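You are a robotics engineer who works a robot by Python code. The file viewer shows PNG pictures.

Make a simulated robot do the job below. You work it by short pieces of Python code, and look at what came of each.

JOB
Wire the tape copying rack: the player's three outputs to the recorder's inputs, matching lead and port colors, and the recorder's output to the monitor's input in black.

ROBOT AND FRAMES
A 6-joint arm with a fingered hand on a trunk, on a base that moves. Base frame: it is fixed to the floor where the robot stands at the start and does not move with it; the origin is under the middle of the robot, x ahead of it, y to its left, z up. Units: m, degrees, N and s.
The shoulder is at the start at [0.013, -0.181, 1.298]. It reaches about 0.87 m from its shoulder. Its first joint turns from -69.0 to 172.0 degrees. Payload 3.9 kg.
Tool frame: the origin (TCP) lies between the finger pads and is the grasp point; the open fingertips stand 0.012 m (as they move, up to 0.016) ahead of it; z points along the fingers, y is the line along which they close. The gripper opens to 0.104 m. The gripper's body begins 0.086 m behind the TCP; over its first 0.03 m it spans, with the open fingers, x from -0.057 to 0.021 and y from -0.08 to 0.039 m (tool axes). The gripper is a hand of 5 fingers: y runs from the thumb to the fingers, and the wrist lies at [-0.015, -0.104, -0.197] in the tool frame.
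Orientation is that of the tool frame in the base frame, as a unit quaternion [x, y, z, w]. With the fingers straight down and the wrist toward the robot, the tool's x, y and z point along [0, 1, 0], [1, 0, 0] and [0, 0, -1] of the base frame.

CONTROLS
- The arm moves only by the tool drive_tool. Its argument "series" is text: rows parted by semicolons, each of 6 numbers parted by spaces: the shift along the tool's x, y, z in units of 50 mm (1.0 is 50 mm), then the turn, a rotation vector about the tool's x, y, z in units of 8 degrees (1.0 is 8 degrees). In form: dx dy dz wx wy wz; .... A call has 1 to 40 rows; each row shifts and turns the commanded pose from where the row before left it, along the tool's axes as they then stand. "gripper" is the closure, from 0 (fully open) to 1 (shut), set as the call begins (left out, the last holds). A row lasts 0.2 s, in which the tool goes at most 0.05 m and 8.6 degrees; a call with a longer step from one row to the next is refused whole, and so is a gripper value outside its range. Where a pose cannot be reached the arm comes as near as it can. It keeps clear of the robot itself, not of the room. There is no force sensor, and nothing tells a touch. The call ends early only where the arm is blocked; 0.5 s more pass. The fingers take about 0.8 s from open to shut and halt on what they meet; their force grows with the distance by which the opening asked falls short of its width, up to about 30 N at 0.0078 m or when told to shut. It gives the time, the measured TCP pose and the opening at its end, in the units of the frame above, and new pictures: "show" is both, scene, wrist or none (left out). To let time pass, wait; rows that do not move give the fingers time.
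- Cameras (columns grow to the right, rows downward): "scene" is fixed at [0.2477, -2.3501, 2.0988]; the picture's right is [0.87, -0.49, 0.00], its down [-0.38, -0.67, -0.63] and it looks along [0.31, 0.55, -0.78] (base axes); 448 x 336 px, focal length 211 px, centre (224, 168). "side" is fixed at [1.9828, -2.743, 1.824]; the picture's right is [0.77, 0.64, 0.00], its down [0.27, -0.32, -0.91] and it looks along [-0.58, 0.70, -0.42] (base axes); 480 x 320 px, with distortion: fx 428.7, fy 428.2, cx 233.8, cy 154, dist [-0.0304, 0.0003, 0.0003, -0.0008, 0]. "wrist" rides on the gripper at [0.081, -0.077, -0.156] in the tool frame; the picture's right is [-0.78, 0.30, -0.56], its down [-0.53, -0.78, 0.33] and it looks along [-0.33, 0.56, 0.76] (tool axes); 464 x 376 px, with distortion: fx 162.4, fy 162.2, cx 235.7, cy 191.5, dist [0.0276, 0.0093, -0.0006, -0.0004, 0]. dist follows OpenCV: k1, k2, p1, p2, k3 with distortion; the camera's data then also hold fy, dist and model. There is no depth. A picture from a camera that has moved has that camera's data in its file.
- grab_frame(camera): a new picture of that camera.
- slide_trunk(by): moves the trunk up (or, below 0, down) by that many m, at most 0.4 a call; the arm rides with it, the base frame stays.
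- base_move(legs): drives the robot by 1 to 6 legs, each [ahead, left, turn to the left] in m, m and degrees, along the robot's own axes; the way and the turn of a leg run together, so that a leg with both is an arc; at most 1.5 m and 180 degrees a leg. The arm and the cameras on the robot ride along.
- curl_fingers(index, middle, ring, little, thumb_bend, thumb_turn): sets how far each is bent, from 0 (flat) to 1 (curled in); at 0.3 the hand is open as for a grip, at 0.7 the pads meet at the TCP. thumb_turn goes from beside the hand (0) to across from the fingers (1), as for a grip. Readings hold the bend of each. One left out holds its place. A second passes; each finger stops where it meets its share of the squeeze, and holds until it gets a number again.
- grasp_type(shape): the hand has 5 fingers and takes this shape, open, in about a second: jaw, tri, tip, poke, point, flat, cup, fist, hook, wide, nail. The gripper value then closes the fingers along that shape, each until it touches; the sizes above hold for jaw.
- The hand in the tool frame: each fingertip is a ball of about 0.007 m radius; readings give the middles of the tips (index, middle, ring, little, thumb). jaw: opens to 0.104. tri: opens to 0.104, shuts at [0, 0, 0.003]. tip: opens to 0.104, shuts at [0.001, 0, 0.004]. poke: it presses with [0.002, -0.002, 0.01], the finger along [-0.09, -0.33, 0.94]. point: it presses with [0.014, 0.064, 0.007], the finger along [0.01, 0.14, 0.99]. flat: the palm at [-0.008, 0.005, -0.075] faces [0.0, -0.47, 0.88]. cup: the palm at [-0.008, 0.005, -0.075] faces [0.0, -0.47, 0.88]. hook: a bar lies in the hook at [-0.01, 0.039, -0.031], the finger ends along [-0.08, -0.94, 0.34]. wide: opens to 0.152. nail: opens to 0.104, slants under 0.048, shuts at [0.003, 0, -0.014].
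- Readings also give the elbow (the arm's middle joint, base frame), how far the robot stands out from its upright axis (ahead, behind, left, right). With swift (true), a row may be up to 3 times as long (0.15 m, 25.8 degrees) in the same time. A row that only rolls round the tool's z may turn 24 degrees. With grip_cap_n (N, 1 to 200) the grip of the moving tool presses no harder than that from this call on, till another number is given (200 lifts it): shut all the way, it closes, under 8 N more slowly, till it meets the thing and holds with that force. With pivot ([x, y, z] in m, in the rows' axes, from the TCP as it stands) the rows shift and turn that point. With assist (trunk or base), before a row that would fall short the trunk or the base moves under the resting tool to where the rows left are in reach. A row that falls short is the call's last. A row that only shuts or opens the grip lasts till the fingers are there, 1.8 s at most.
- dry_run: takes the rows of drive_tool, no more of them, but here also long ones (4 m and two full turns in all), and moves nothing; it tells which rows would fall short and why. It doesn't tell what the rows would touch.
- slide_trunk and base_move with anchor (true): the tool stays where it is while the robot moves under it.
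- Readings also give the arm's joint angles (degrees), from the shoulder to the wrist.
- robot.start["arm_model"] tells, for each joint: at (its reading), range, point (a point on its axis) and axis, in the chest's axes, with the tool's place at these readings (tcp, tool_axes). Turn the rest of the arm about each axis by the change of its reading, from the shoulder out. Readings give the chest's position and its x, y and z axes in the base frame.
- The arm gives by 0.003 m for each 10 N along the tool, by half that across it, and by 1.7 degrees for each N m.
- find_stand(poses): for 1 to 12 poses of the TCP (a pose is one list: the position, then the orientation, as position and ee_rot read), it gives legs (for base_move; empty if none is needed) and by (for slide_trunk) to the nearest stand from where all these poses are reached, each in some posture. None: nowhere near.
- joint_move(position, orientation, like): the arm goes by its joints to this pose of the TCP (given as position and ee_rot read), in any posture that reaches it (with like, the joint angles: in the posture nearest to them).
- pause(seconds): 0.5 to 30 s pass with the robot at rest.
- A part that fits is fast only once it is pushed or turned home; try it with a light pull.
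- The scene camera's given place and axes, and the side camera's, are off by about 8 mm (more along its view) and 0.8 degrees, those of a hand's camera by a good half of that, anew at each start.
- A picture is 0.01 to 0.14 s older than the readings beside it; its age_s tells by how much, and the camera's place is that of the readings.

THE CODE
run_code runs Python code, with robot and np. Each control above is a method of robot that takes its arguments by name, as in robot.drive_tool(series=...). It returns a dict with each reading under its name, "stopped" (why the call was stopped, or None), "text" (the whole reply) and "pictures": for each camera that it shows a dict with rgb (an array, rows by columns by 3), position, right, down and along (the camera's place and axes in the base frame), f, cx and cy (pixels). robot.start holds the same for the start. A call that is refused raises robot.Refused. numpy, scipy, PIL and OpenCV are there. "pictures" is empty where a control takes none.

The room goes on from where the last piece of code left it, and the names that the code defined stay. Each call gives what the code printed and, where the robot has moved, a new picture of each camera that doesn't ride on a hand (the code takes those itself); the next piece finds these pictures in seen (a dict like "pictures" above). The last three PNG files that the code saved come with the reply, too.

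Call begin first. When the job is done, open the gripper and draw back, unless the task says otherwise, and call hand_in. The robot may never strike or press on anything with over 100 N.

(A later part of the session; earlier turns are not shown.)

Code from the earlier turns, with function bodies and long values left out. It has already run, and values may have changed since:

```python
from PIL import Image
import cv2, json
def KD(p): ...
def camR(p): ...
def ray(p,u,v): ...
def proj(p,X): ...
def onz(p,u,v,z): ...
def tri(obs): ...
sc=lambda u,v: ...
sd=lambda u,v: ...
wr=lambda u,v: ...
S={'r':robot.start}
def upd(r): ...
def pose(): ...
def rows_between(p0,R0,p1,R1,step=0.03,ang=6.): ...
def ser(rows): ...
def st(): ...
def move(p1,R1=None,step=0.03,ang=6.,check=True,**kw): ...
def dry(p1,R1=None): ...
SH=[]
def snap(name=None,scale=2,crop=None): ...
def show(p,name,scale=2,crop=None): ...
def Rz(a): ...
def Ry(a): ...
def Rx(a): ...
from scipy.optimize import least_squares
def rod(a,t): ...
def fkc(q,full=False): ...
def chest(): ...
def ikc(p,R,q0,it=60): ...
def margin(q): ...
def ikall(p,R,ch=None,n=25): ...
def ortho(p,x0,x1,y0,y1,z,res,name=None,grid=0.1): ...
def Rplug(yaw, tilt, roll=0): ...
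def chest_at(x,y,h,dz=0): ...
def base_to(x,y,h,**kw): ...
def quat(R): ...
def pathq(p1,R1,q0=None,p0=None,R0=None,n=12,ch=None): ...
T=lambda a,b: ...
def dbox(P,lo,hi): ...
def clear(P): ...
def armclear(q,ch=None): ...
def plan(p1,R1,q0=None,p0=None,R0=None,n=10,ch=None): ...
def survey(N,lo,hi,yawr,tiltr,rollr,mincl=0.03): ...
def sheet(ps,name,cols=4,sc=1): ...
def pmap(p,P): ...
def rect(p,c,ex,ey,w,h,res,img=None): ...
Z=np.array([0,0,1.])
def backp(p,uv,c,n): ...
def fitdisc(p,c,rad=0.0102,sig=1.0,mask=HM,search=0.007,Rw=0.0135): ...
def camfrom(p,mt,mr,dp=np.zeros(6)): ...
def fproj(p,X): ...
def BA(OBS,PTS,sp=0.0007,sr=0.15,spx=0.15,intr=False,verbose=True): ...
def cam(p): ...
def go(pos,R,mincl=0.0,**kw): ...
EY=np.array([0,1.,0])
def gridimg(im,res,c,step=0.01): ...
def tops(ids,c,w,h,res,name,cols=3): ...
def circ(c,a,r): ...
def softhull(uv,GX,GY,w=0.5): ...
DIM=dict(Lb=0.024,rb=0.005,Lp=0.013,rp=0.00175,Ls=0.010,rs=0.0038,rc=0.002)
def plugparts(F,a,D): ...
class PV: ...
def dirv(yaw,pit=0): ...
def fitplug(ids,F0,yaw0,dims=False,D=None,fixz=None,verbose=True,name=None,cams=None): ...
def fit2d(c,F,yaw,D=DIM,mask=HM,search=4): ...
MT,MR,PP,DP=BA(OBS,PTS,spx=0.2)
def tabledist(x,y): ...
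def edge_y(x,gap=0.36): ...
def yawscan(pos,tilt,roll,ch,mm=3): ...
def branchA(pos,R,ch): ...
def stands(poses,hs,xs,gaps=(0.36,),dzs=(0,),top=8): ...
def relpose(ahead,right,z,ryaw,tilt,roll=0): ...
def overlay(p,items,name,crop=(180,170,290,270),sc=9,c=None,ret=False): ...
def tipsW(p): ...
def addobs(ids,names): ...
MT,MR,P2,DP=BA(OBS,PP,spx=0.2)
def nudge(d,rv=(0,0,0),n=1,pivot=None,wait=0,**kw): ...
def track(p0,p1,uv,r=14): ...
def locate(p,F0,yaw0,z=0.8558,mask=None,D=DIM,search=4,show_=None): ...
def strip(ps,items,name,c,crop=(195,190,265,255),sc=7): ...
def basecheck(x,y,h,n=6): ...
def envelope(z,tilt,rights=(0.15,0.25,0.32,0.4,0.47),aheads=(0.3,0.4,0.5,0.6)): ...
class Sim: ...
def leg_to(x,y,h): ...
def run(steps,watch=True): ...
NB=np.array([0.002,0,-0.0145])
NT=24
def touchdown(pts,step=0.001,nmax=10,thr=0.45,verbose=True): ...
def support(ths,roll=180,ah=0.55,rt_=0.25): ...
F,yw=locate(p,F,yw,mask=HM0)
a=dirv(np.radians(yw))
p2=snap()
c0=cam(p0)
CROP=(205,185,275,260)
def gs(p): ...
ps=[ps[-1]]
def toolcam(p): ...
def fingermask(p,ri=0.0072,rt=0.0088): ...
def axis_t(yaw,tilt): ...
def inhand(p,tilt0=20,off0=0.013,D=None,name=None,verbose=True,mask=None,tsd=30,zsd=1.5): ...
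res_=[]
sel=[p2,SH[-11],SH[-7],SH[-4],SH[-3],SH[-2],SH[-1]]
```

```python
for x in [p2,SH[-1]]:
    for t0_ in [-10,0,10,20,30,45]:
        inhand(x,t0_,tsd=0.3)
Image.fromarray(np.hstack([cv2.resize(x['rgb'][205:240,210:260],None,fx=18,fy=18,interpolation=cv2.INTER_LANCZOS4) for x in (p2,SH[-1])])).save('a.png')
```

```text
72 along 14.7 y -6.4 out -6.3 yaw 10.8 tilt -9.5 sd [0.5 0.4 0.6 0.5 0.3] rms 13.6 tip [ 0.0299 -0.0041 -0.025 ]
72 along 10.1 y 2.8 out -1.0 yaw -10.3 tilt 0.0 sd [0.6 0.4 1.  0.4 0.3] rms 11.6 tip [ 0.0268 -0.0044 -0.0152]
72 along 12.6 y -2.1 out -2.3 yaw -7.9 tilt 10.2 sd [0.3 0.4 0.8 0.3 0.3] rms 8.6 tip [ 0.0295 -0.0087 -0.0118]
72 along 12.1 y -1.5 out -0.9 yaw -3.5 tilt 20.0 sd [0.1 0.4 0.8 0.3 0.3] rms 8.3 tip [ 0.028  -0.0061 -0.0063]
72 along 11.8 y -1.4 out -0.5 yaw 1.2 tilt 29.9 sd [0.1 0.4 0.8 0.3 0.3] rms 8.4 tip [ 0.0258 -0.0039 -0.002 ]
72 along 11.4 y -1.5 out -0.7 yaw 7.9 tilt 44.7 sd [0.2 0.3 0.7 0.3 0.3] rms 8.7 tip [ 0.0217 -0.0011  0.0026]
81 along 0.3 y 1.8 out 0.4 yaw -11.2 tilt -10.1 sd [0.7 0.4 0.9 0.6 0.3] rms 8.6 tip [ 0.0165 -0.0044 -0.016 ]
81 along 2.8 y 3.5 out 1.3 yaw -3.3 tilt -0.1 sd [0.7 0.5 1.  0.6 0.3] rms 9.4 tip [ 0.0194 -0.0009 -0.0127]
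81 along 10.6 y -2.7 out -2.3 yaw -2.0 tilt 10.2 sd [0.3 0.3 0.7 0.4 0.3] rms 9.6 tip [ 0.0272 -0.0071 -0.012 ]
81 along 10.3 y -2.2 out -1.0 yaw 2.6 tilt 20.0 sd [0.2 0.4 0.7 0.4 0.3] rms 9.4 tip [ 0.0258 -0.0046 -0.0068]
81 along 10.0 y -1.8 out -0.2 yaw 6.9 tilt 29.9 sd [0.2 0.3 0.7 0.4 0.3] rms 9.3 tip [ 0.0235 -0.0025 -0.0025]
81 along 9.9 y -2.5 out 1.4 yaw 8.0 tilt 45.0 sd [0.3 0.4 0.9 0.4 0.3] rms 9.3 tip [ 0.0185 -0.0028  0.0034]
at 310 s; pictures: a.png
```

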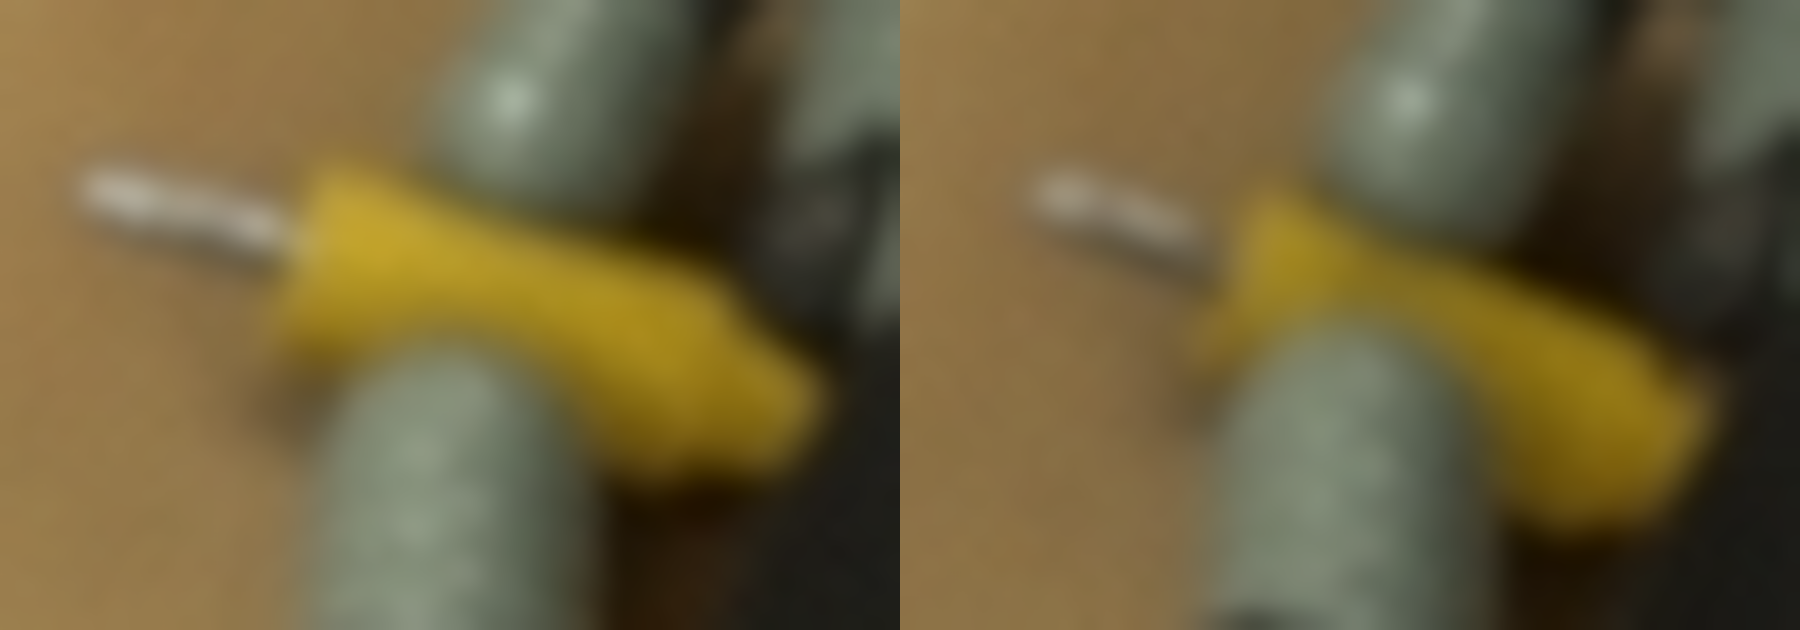

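```python
def orbit(s,h):
    Rr=Rz(h-s.b[2]);b=s.p+Rr@(np.r_[s.b[:2],0]-np.r_[s.p[:2],0]);return s.base(b[0],b[1],h)
s=Sim().arm([0.575,-0.20,0.905],Rplug(286,NT)).base(1.20,-0.585,180).arm([0.72,-0.19,0.93],Rplug(230,NT)).arm([0.70,-0.20,0.93],Rplug(190,NT))
s.base(1.12,-0.62,160).base(0.95,-0.70,130).base(0.72,-0.72,100)
```

```text
arm m 45 cl -0.021 [ 12  48  84  81 -70 -17] tcp [ 0.575 -0.2    0.905] base [  1.033  -0.611 179.5  ] gap 0.365 ahead/right [0.46 0.41]
base m 45 cl 0.013 [ 12  48  84  81 -70 -17] tcp [ 0.739 -0.178  0.905] base [  1.2    -0.585 180.   ] gap 0.367 ahead/right [0.46 0.41]
arm m 35 cl -0.003 [ -2  38 109  21 -64  62] tcp [ 0.72 -0.19  0.93] base [  1.2    -0.585 180.   ] gap 0.367 ahead/right [0.48 0.39]
arm m 31 cl 0.05 [ 12  12 100 -21 -84  86] tcp [ 0.7  -0.2   0.93] base [  1.2    -0.585 180.   ] gap 0.367 ahead/right [0.5  0.38]
base m 31 cl -0.018 [ 12  12 100 -21 -84  86] tcp [ 0.782 -0.087  0.93 ] base [  1.12  -0.62 160.  ] gap 0.388 ahead/right [0.5  0.38]
base m 31 cl -0.03 [ 12  12 100 -21 -84  86] tcp [ 0.924 -0.07   0.93 ] base [  0.95  -0.7  130.  ] gap 0.438 ahead/right [0.5  0.38]
base m 31 cl -0.025 [ 12  12 100 -21 -84  86] tcp [ 1.012 -0.161  0.93 ] base [  0.72  -0.72 100.  ] gap 0.42 ahead/right [0.5  0.38]
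at 310 s; pictures: none, as the robot has not moved
```

```python
s=Sim().arm([0.575,-0.20,0.895],Rplug(286,NT)).base(1.19,-0.585,180).arm([0.71,-0.19,0.915],Rplug(240,NT)).arm([0.70,-0.19,0.92],Rplug(190,NT));orbit(s,160)
if s.ok:
    ps=run(s.steps);strip(ps,[(F,a)],'a',c0,crop=CROP,sc=5);sheet(ps,'b',cols=3,sc=1.3)
    for x in ps: print(gs(x))
```

```text
arm m 45 cl -0.022 [ 12  47  83  81 -70 -18] tcp [ 0.575 -0.2    0.895] base [  1.033  -0.611 179.5  ] gap 0.365 ahead/right [0.46 0.41]
base m 45 cl 0.015 [ 12  47  83  81 -70 -18] tcp [ 0.729 -0.178  0.895] base [  1.19   -0.585 180.   ] gap 0.365 ahead/right [0.46 0.41]
arm m 38 cl 0.003 [ -2  41 106  32 -58  51] tcp [ 0.71  -0.19   0.915] base [  1.19   -0.585 180.   ] gap 0.365 ahead/right [0.48 0.39]
arm m 33 cl 0.035 [  9  14 101 -19 -82  87] tcp [ 0.7  -0.19  0.92] base [  1.19   -0.585 180.   ] gap 0.365 ahead/right [0.49 0.39]
base m 33 cl 0.04 [  9  14 101 -19 -82  87] tcp [ 0.7  -0.19  0.92] base [  1.025  -0.729 160.   ] gap 0.479 ahead/right [0.49 0.39]
arm 310.7 [0.5744, -0.1992, 0.8952] [1.0326, -0.6111, 179.5] w 0.0051 [ 12  48   0  85  81 -70 -17]
base 312.8 [0.7283, -0.1764, 0.8962] [1.1895, -0.5835, -179.7] w 0.0051 [ 12  48   0  85  81 -70 -17]
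arm 315.4 [0.7096, -0.19, 0.9148] [1.1894, -0.5836, -179.7] w 0.0051 [ -3  42   0 108  31 -58  53]
arm 318.1 [0.699, -0.191, 0.9208] [1.1894, -0.5836, -179.7] w 0.0051 [  9  14   0 102 -19 -84  87]
base 320.2 [0.7015, -0.1908, 0.9204] [1.0228, -0.7259, 160.0] w 0.0061 [  9  14   0 102 -20 -84  86]
('gap 21.6', [0.0036, 0.0067, -0.013], [0.0026, -0.0148, -0.015])
('gap 21.6', [0.0036, 0.0067, -0.013], [0.0026, -0.0148, -0.015])
('gap 21.6', [0.0036, 0.0067, -0.013], [0.0026, -0.0148, -0.015])
('gap 21.6', [0.0036, 0.0067, -0.013], [0.0026, -0.0148, -0.015])
('gap 20.9', [0.0036, 0.0067, -0.013], [0.002, -0.014, -0.0151])
at 320 s; pictures: scene, side, a.png, b.png
```

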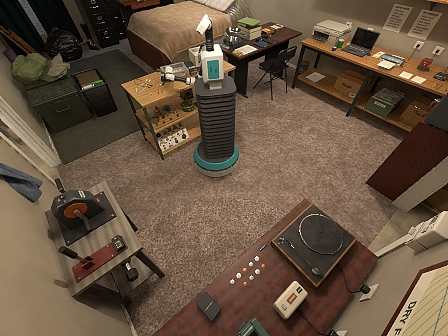

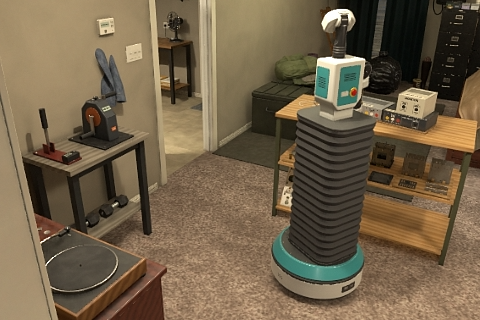

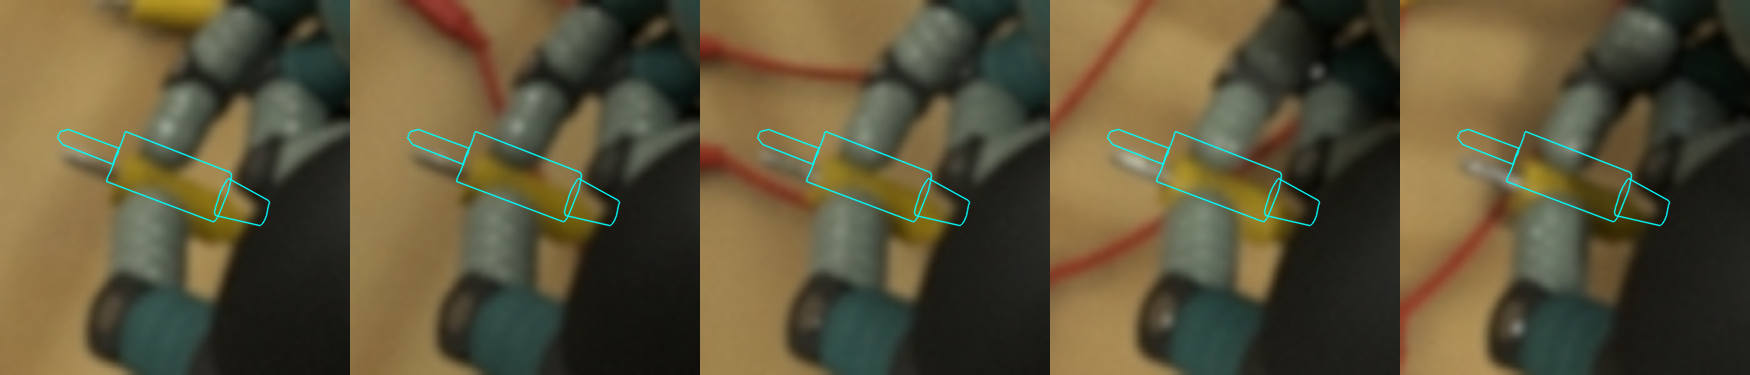

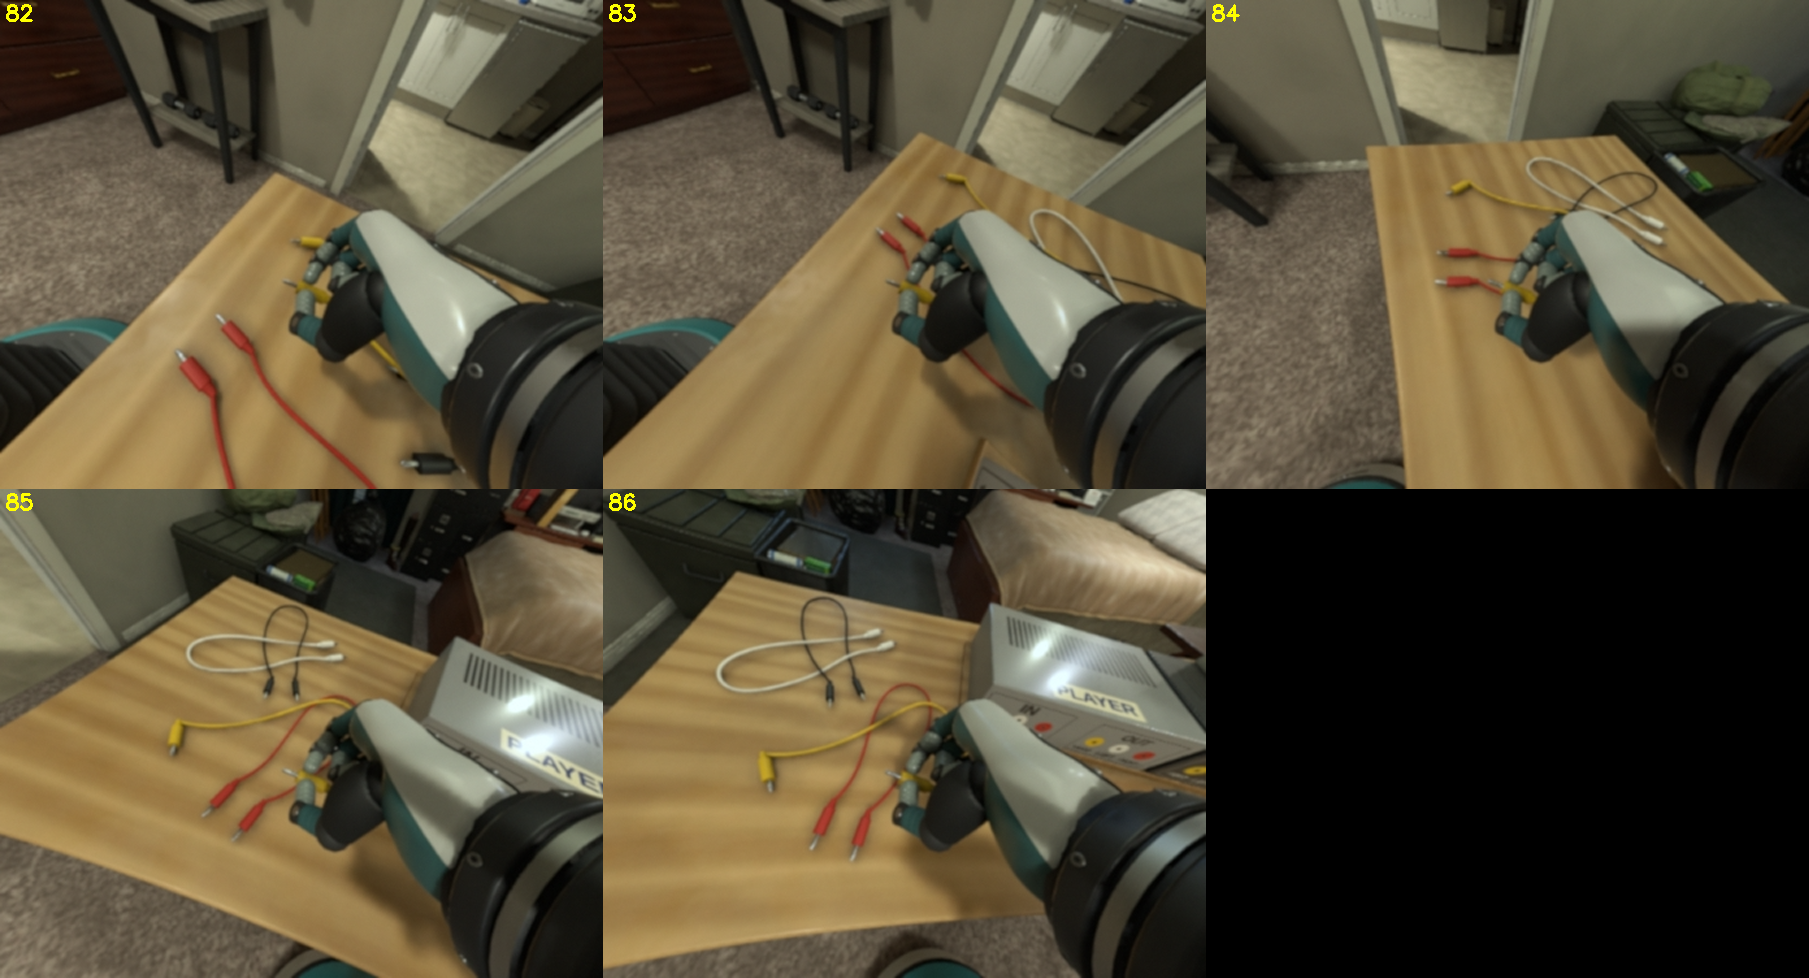

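```python
Image.fromarray(np.hstack([ortho(cam(x),0.38,1.0,-0.36,0.3,0.854,0.0007,None,0.05) for x in SH[-2:]])).save('b.png')
```

```text
at 320 s; pictures: b.png
```

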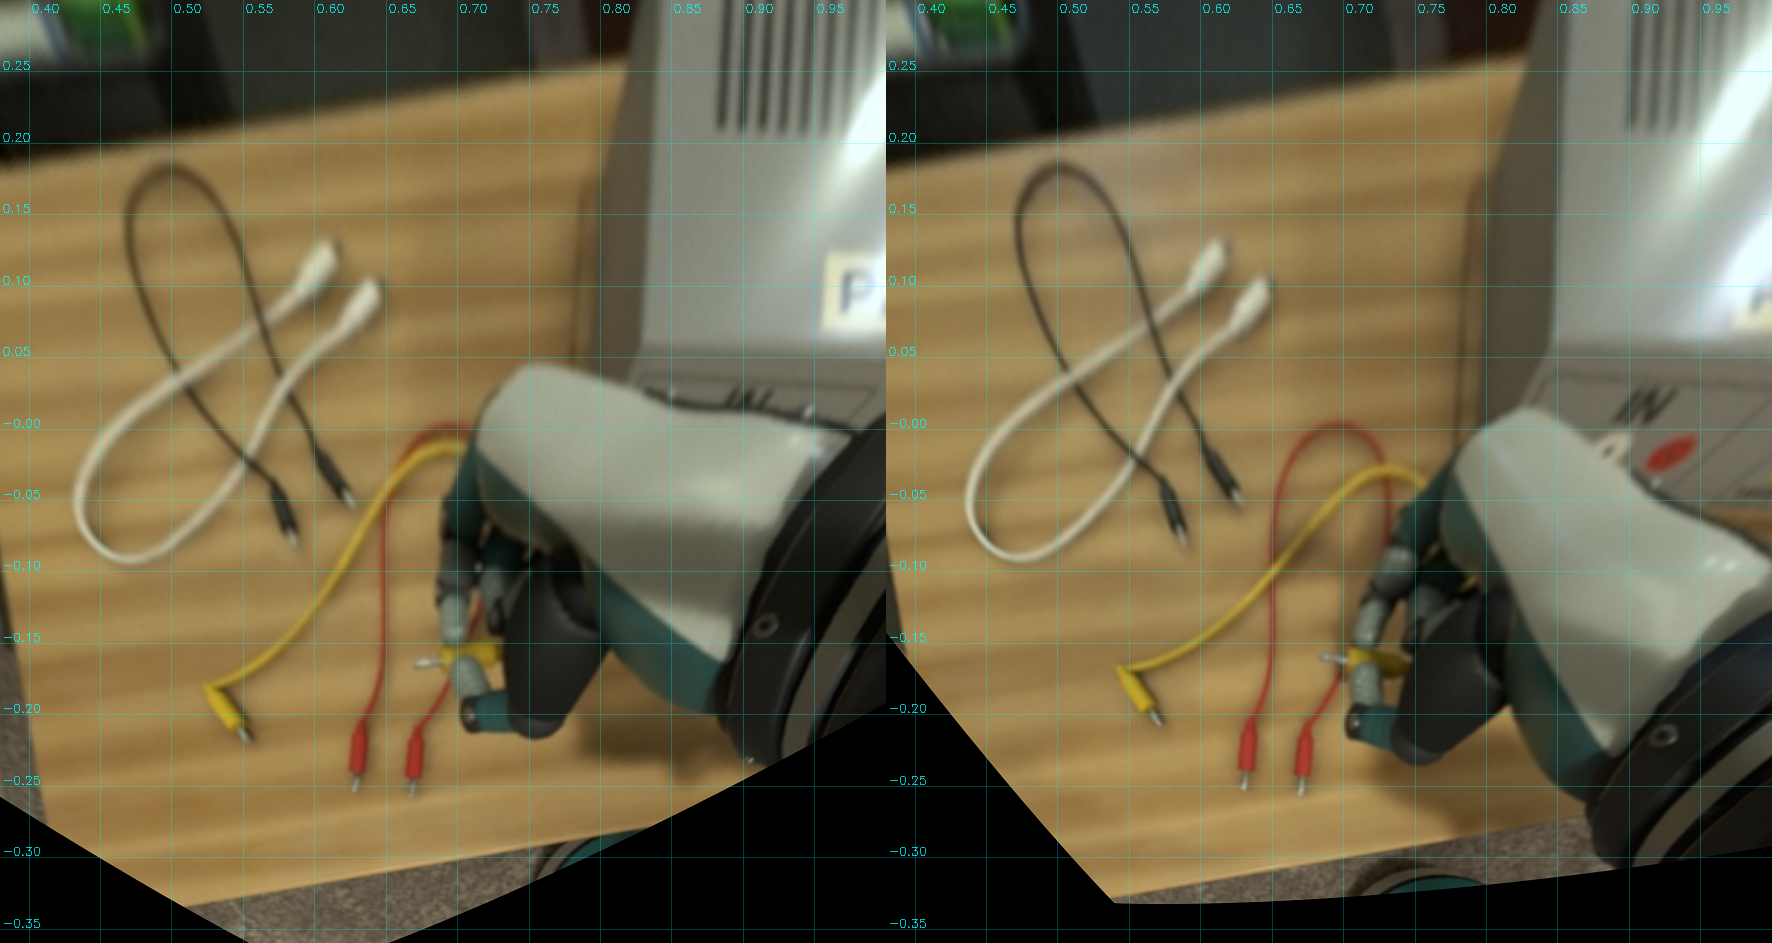

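```python
sel=[SH[72],SH[81],SH[83],SH[85],SH[86]]
Image.fromarray(np.hstack([cv2.resize(x['rgb'][200:245,210:260],None,fx=8,fy=8,interpolation=cv2.INTER_LANCZOS4) for x in sel])).save('a.png')
s=Sim().arm([0.72,-0.17,0.99],Rplug(170,NT));orbit(s,130);orbit(s,100);s.base(0.62,-0.74,100)
```

```text
arm m 21 cl 0.045 [ 11  23 111 -10 -94  86] tcp [ 0.72 -0.17  0.99] base [  1.023  -0.726 160.   ] gap 0.476 ahead/right [0.47 0.42]
base m 21 cl 0.077 [ 11  23 111 -10 -94  86] tcp [ 0.72 -0.17  0.99] base [  0.704  -0.803 130.   ] gap 0.499 ahead/right [0.47 0.42]
base m 21 cl 0.084 [ 11  23 111 -10 -94  86] tcp [ 0.72 -0.17  0.99] base [  0.39  -0.71 100.  ] gap 0.366 ahead/right [0.47 0.42]
base m 21 cl 0.097 [ 11  23 111 -10 -94  86] tcp [ 0.95 -0.2   0.99] base [  0.62  -0.74 100.  ] gap 0.423 ahead/right [0.47 0.42]
at 320 s; pictures: a.png
```

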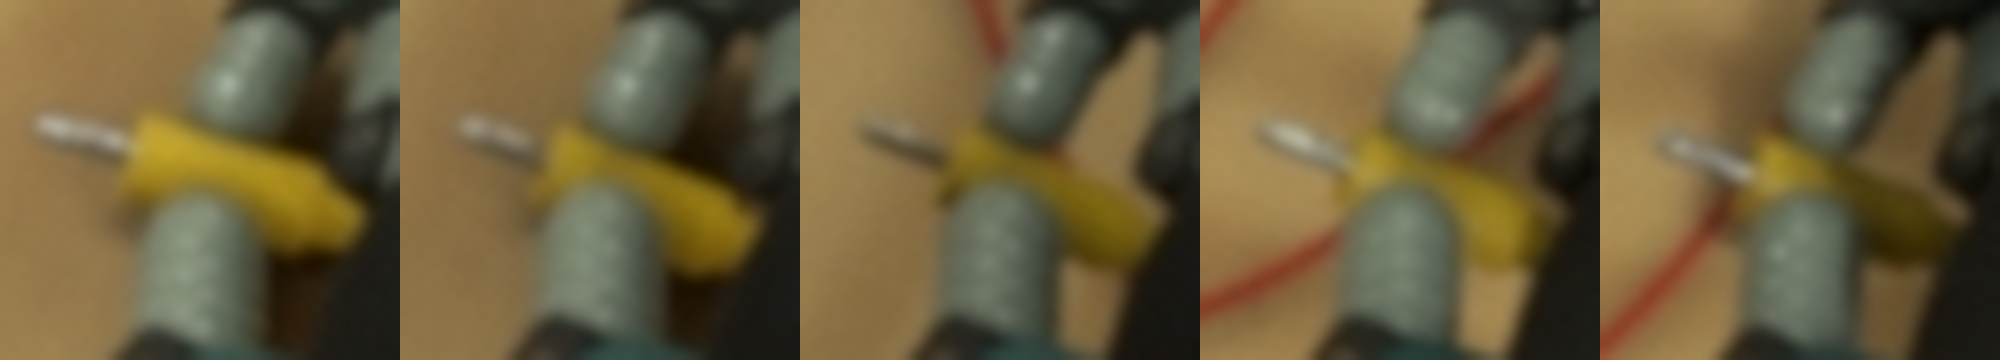

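```python
s=Sim().arm([0.72,-0.165,0.97],Rplug(170,NT));orbit(s,130);orbit(s,100);s.base(0.60,-0.72,100)
if s.ok:
    ps=run(s.steps);sheet(ps,'b',cols=2,sc=1.6)
    Image.fromarray(np.hstack([cv2.resize(x['rgb'][200:245,210:260],None,fx=8,fy=8,interpolation=cv2.INTER_LANCZOS4) for x in ps])).save('a.png')
    for x in ps: print(gs(x))
```

```text
arm m 25 cl 0.044 [  9  23 108 -11 -90  87] tcp [ 0.72  -0.165  0.97 ] base [  1.023  -0.726 160.   ] gap 0.476 ahead/right [0.48 0.42]
base m 25 cl 0.061 [  9  23 108 -11 -90  87] tcp [ 0.72  -0.165  0.97 ] base [  0.702  -0.802 130.   ] gap 0.498 ahead/right [0.48 0.42]
base m 25 cl 0.068 [  9  23 108 -11 -90  87] tcp [ 0.72  -0.165  0.97 ] base [  0.386  -0.708 100.   ] gap 0.364 ahead/right [0.48 0.42]
base m 25 cl 0.083 [  9  23 108 -11 -90  87] tcp [ 0.934 -0.177  0.97 ] base [  0.6   -0.72 100.  ] gap 0.4 ahead/right [0.48 0.42]
arm 321.6 [0.7205, -0.1663, 0.9697] [1.0229, -0.7258, 160.0] w 0.0061 [ 10  22   0 108 -11 -91  86]
base 324.4 [0.7215, -0.1653, 0.9697] [0.7006, -0.8028, 129.9] w 0.005 [ 10  22   0 108 -12 -91  87]
base 327.1 [0.7281, -0.1642, 0.9698] [0.3929, -0.7033, 99.6] w 0.0049 [ 10  22   0 108 -12 -91  87]
base 329.8 [0.9343, -0.1817, 0.9708] [0.5981, -0.726, 99.6] w 0.0054 [ 11  22   0 108 -12 -91  87]
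('gap 20.9', [0.0036, 0.0067, -0.013], [0.002, -0.014, -0.0151])
('gap 20.1', [0.0036, 0.0067, -0.013], [0.0027, -0.0133, -0.0147])
('gap 20.1', [0.0036, 0.0067, -0.013], [0.0027, -0.0133, -0.0147])
('gap 20.1', [0.0036, 0.0067, -0.013], [0.0027, -0.0133, -0.0147])
at 330 s; pictures: scene, side, b.png, a.png
```

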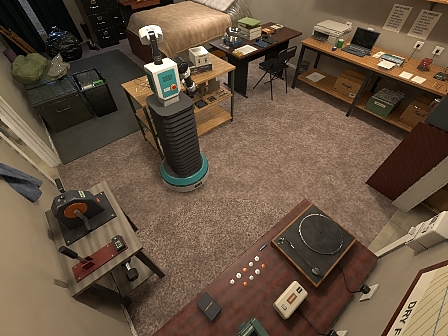

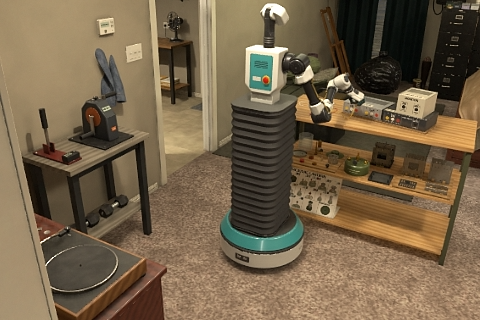

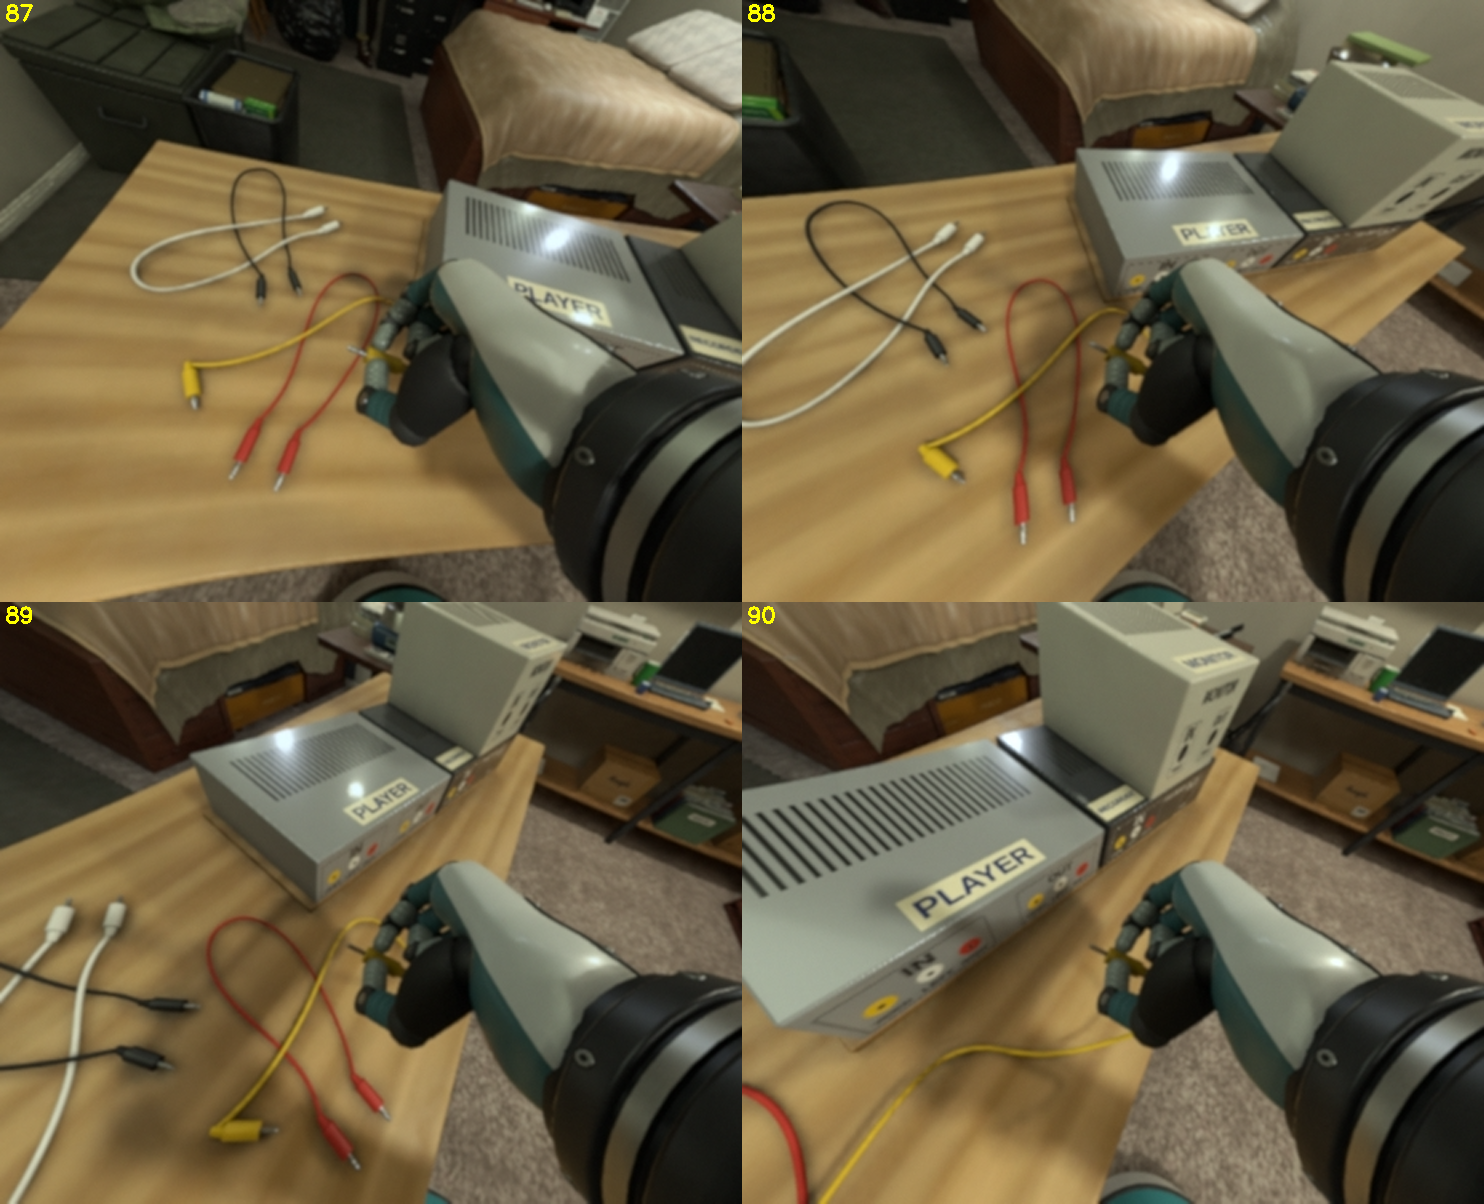

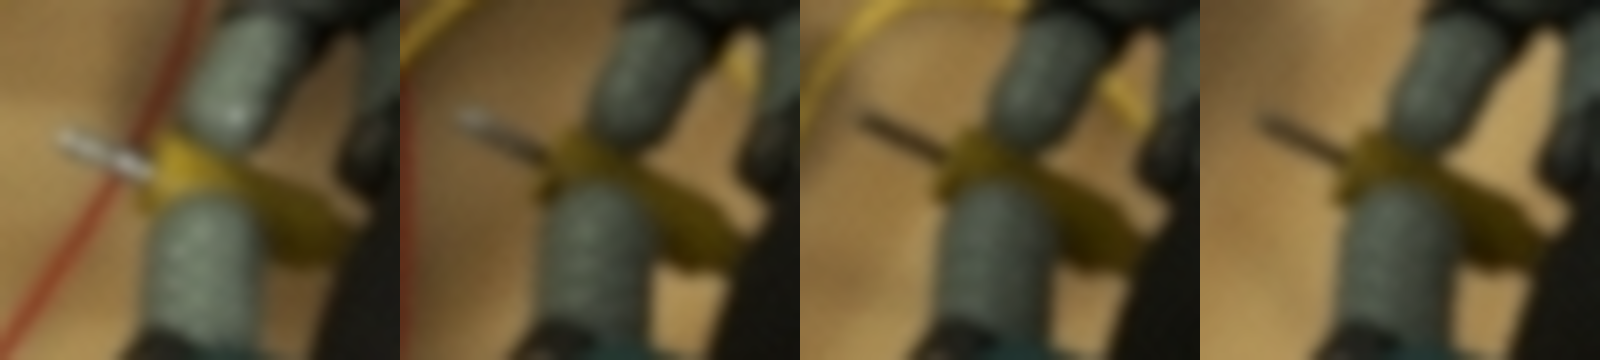

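```python
PANEL=86.5
R=Rplug(PANEL,8)
s=Sim().arm(np.array([0.955,-0.15,0.90])-R@NB,R).arm(np.array([0.955,-0.145,0.8575])-R@NB,R)
print(armclear(s.q))
```

```text
arm m 21 cl 0.005 [ 29  13  67 -26 -94  97] tcp [ 0.955 -0.15   0.885] base [ 0.598 -0.726 99.6  ] gap 0.405 ahead/right [0.51 0.45]
arm m 22 cl -0.03 [ 30  12  58 -27 -87 101] tcp [ 0.955 -0.145  0.843] base [ 0.598 -0.726 99.6  ] gap 0.405 ahead/right [0.51 0.45]
[-0.03   -0.0095 -0.0044  0.0065  0.0282  0.0684  0.0197  0.0839  0.2026  0.1243  0.1042  0.0841]
at 330 s; pictures: none, as the robot has not moved
```

```python
s.steps[1][3].update(step=0.008)
ps=run(s.steps)
upd(robot.drive_tool(series='0 0 0 0 0 0;0 0 0 0 0 0',gripper=0.76));ps.append(snap())
nudge([0,0,0.035],n=3,wait=1)
upd(robot.grasp_type(shape='tip'));upd(robot.drive_tool(series='0 0 0 0 0 0',gripper=0.78))
go([0.945,-0.185,0.915],Rplug(PANEL+15,38,15),0.0);upd(robot.pause(seconds=0.5));p=snap();ps.append(p)
sheet(ps,'b',cols=2,sc=1.8)
ortho(cam(p),0.5,1.15,-0.36,0.05,0.854,0.0006,'a',0.05);
```

```text
arm 332.6 [0.9553, -0.1494, 0.8832] [0.598, -0.7259, 99.6] w 0.0054 [ 30  13   0  68 -27 -95  97]
off by 0.00329824565371872 0.15744012917625624 time: 334.4
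position: [0.9535, -0.1439, 0.8456]
ee_rot: [0.727, 0.683, 0.052, -0.048]
gripper_width: 0.0059
shape: nail
bend: [0.75, 1.0, 1.0, 1.0, 0.5, 1.0]
fingertips: [[0.0036, 0.0067, -0.013], [-0.0079, -0.002, -0.0562], [-0.025, -0.0051, -0.0642], [-0.0369, -0.0061, -0.0694], [0.0033, -0.0141, -0.016]]
joint angles: [29.8, 12.0, 0.0, 60.8, -27.5, -88.5, 100.4]
elbow: [0.8109, -0.4869, 1.0299]
arm 334.4 [0.9535, -0.1439, 0.8456] [0.598, -0.726, 99.6] w 0.0059 [ 30  12   0  61 -28 -88 100]
at 342 s; pictures: scene, side, b.png, a.png
```

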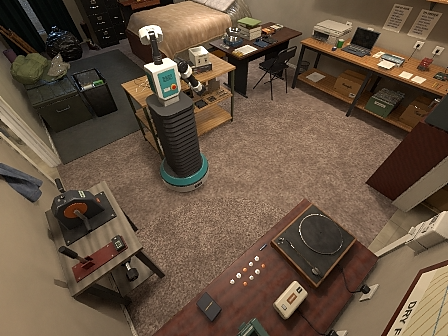

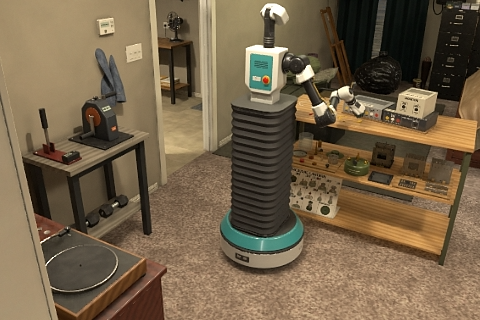

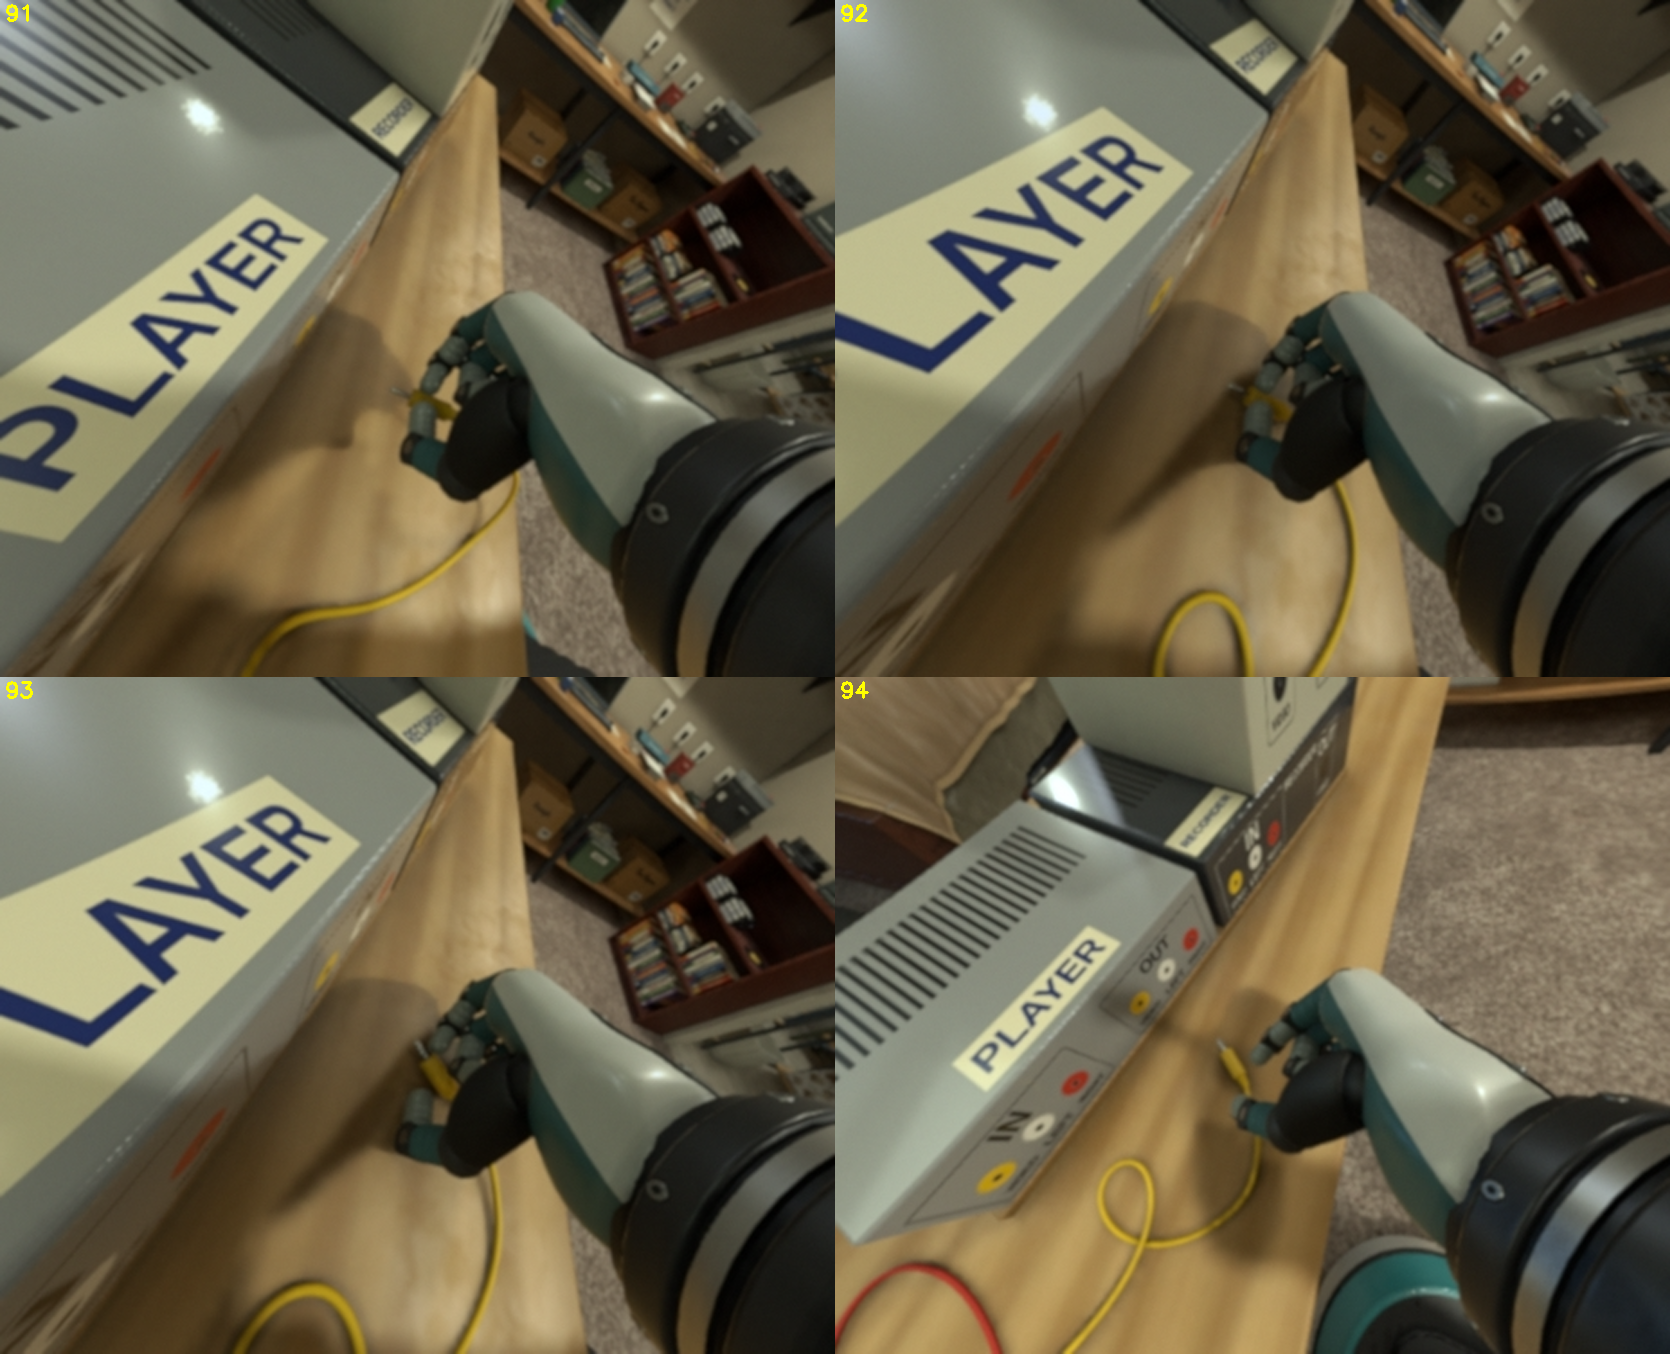

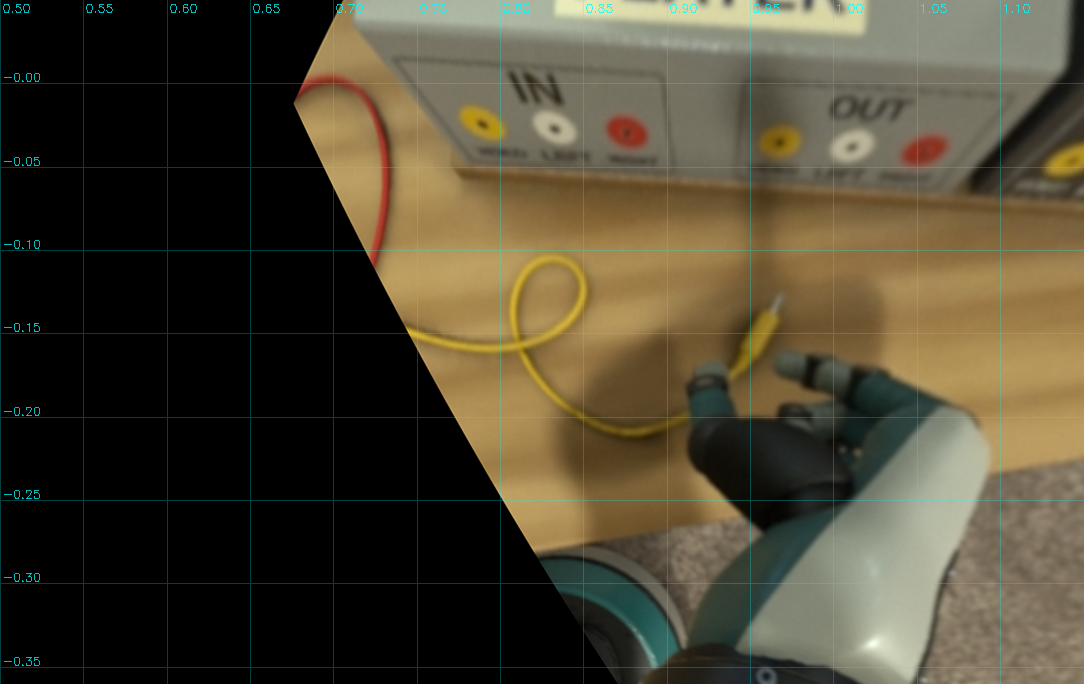

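```python
# rack frame from the discs
D9=np.array([PP[n] for n in ['pIy','pIw','pIr','pOy','pOw','pOr','rIy','rIw','rIr']])
sl=np.polyfit(D9[:,0],D9[:,1],1);PANEL=90+np.degrees(np.arctan(sl[0]));print(PANEL,np.polyval(sl,D9[:,0])-D9[:,1])
RK=Rz(PANEL-90);U=RK[:,0];Nn=RK[:,1];O=np.array([0.8117,np.polyval(sl,0.8117),0])
def rk(u,n,z): return O+U*u+Nn*n+Z*z
for n in ['pIy','pOy','pOw','pOr','rIy','rIw','rIr','mI','mO']: print(n,(PP[n]-O)@RK)
def camB(i): return camfrom(SH[i],MT,MR,DP[i]) if i in DP else cam(SH[i])
ims=[rect(camB(i),rk(0.26,0,0.965),U,Z,0.62,0.22,0.0005) for i in [13,17,10]]
Image.fromarray(np.vstack(ims)).save('a.png')
ims=[rect(camB(i),rk(0.17,0.05,0.943),U,Nn,0.42,0.12,0.0004) for i in [11,14,18,20]]
Image.fromarray(np.vstack(ims)).save('b.png')
```

```text
86.43549791363196 [ 0.0001  0.     -0.     -0.0001 -0.0001  0.0001 -0.     -0.      0.0001]
pIy [ 0.0001 -0.0001  0.8956]
pOy [0.1483 0.0001 0.8957]
pOw [0.1842 0.0001 0.8957]
pOr [ 0.2205 -0.0001  0.8958]
rIy [0.2946 0.     0.8961]
rIw [0.3305 0.     0.8962]
rIr [ 0.3665 -0.0001  0.8963]
mI [ 0.3872 -0.0004  0.9923]
mO [ 0.4667 -0.0006  0.9925]
at 342 s; pictures: a.png, b.png
```

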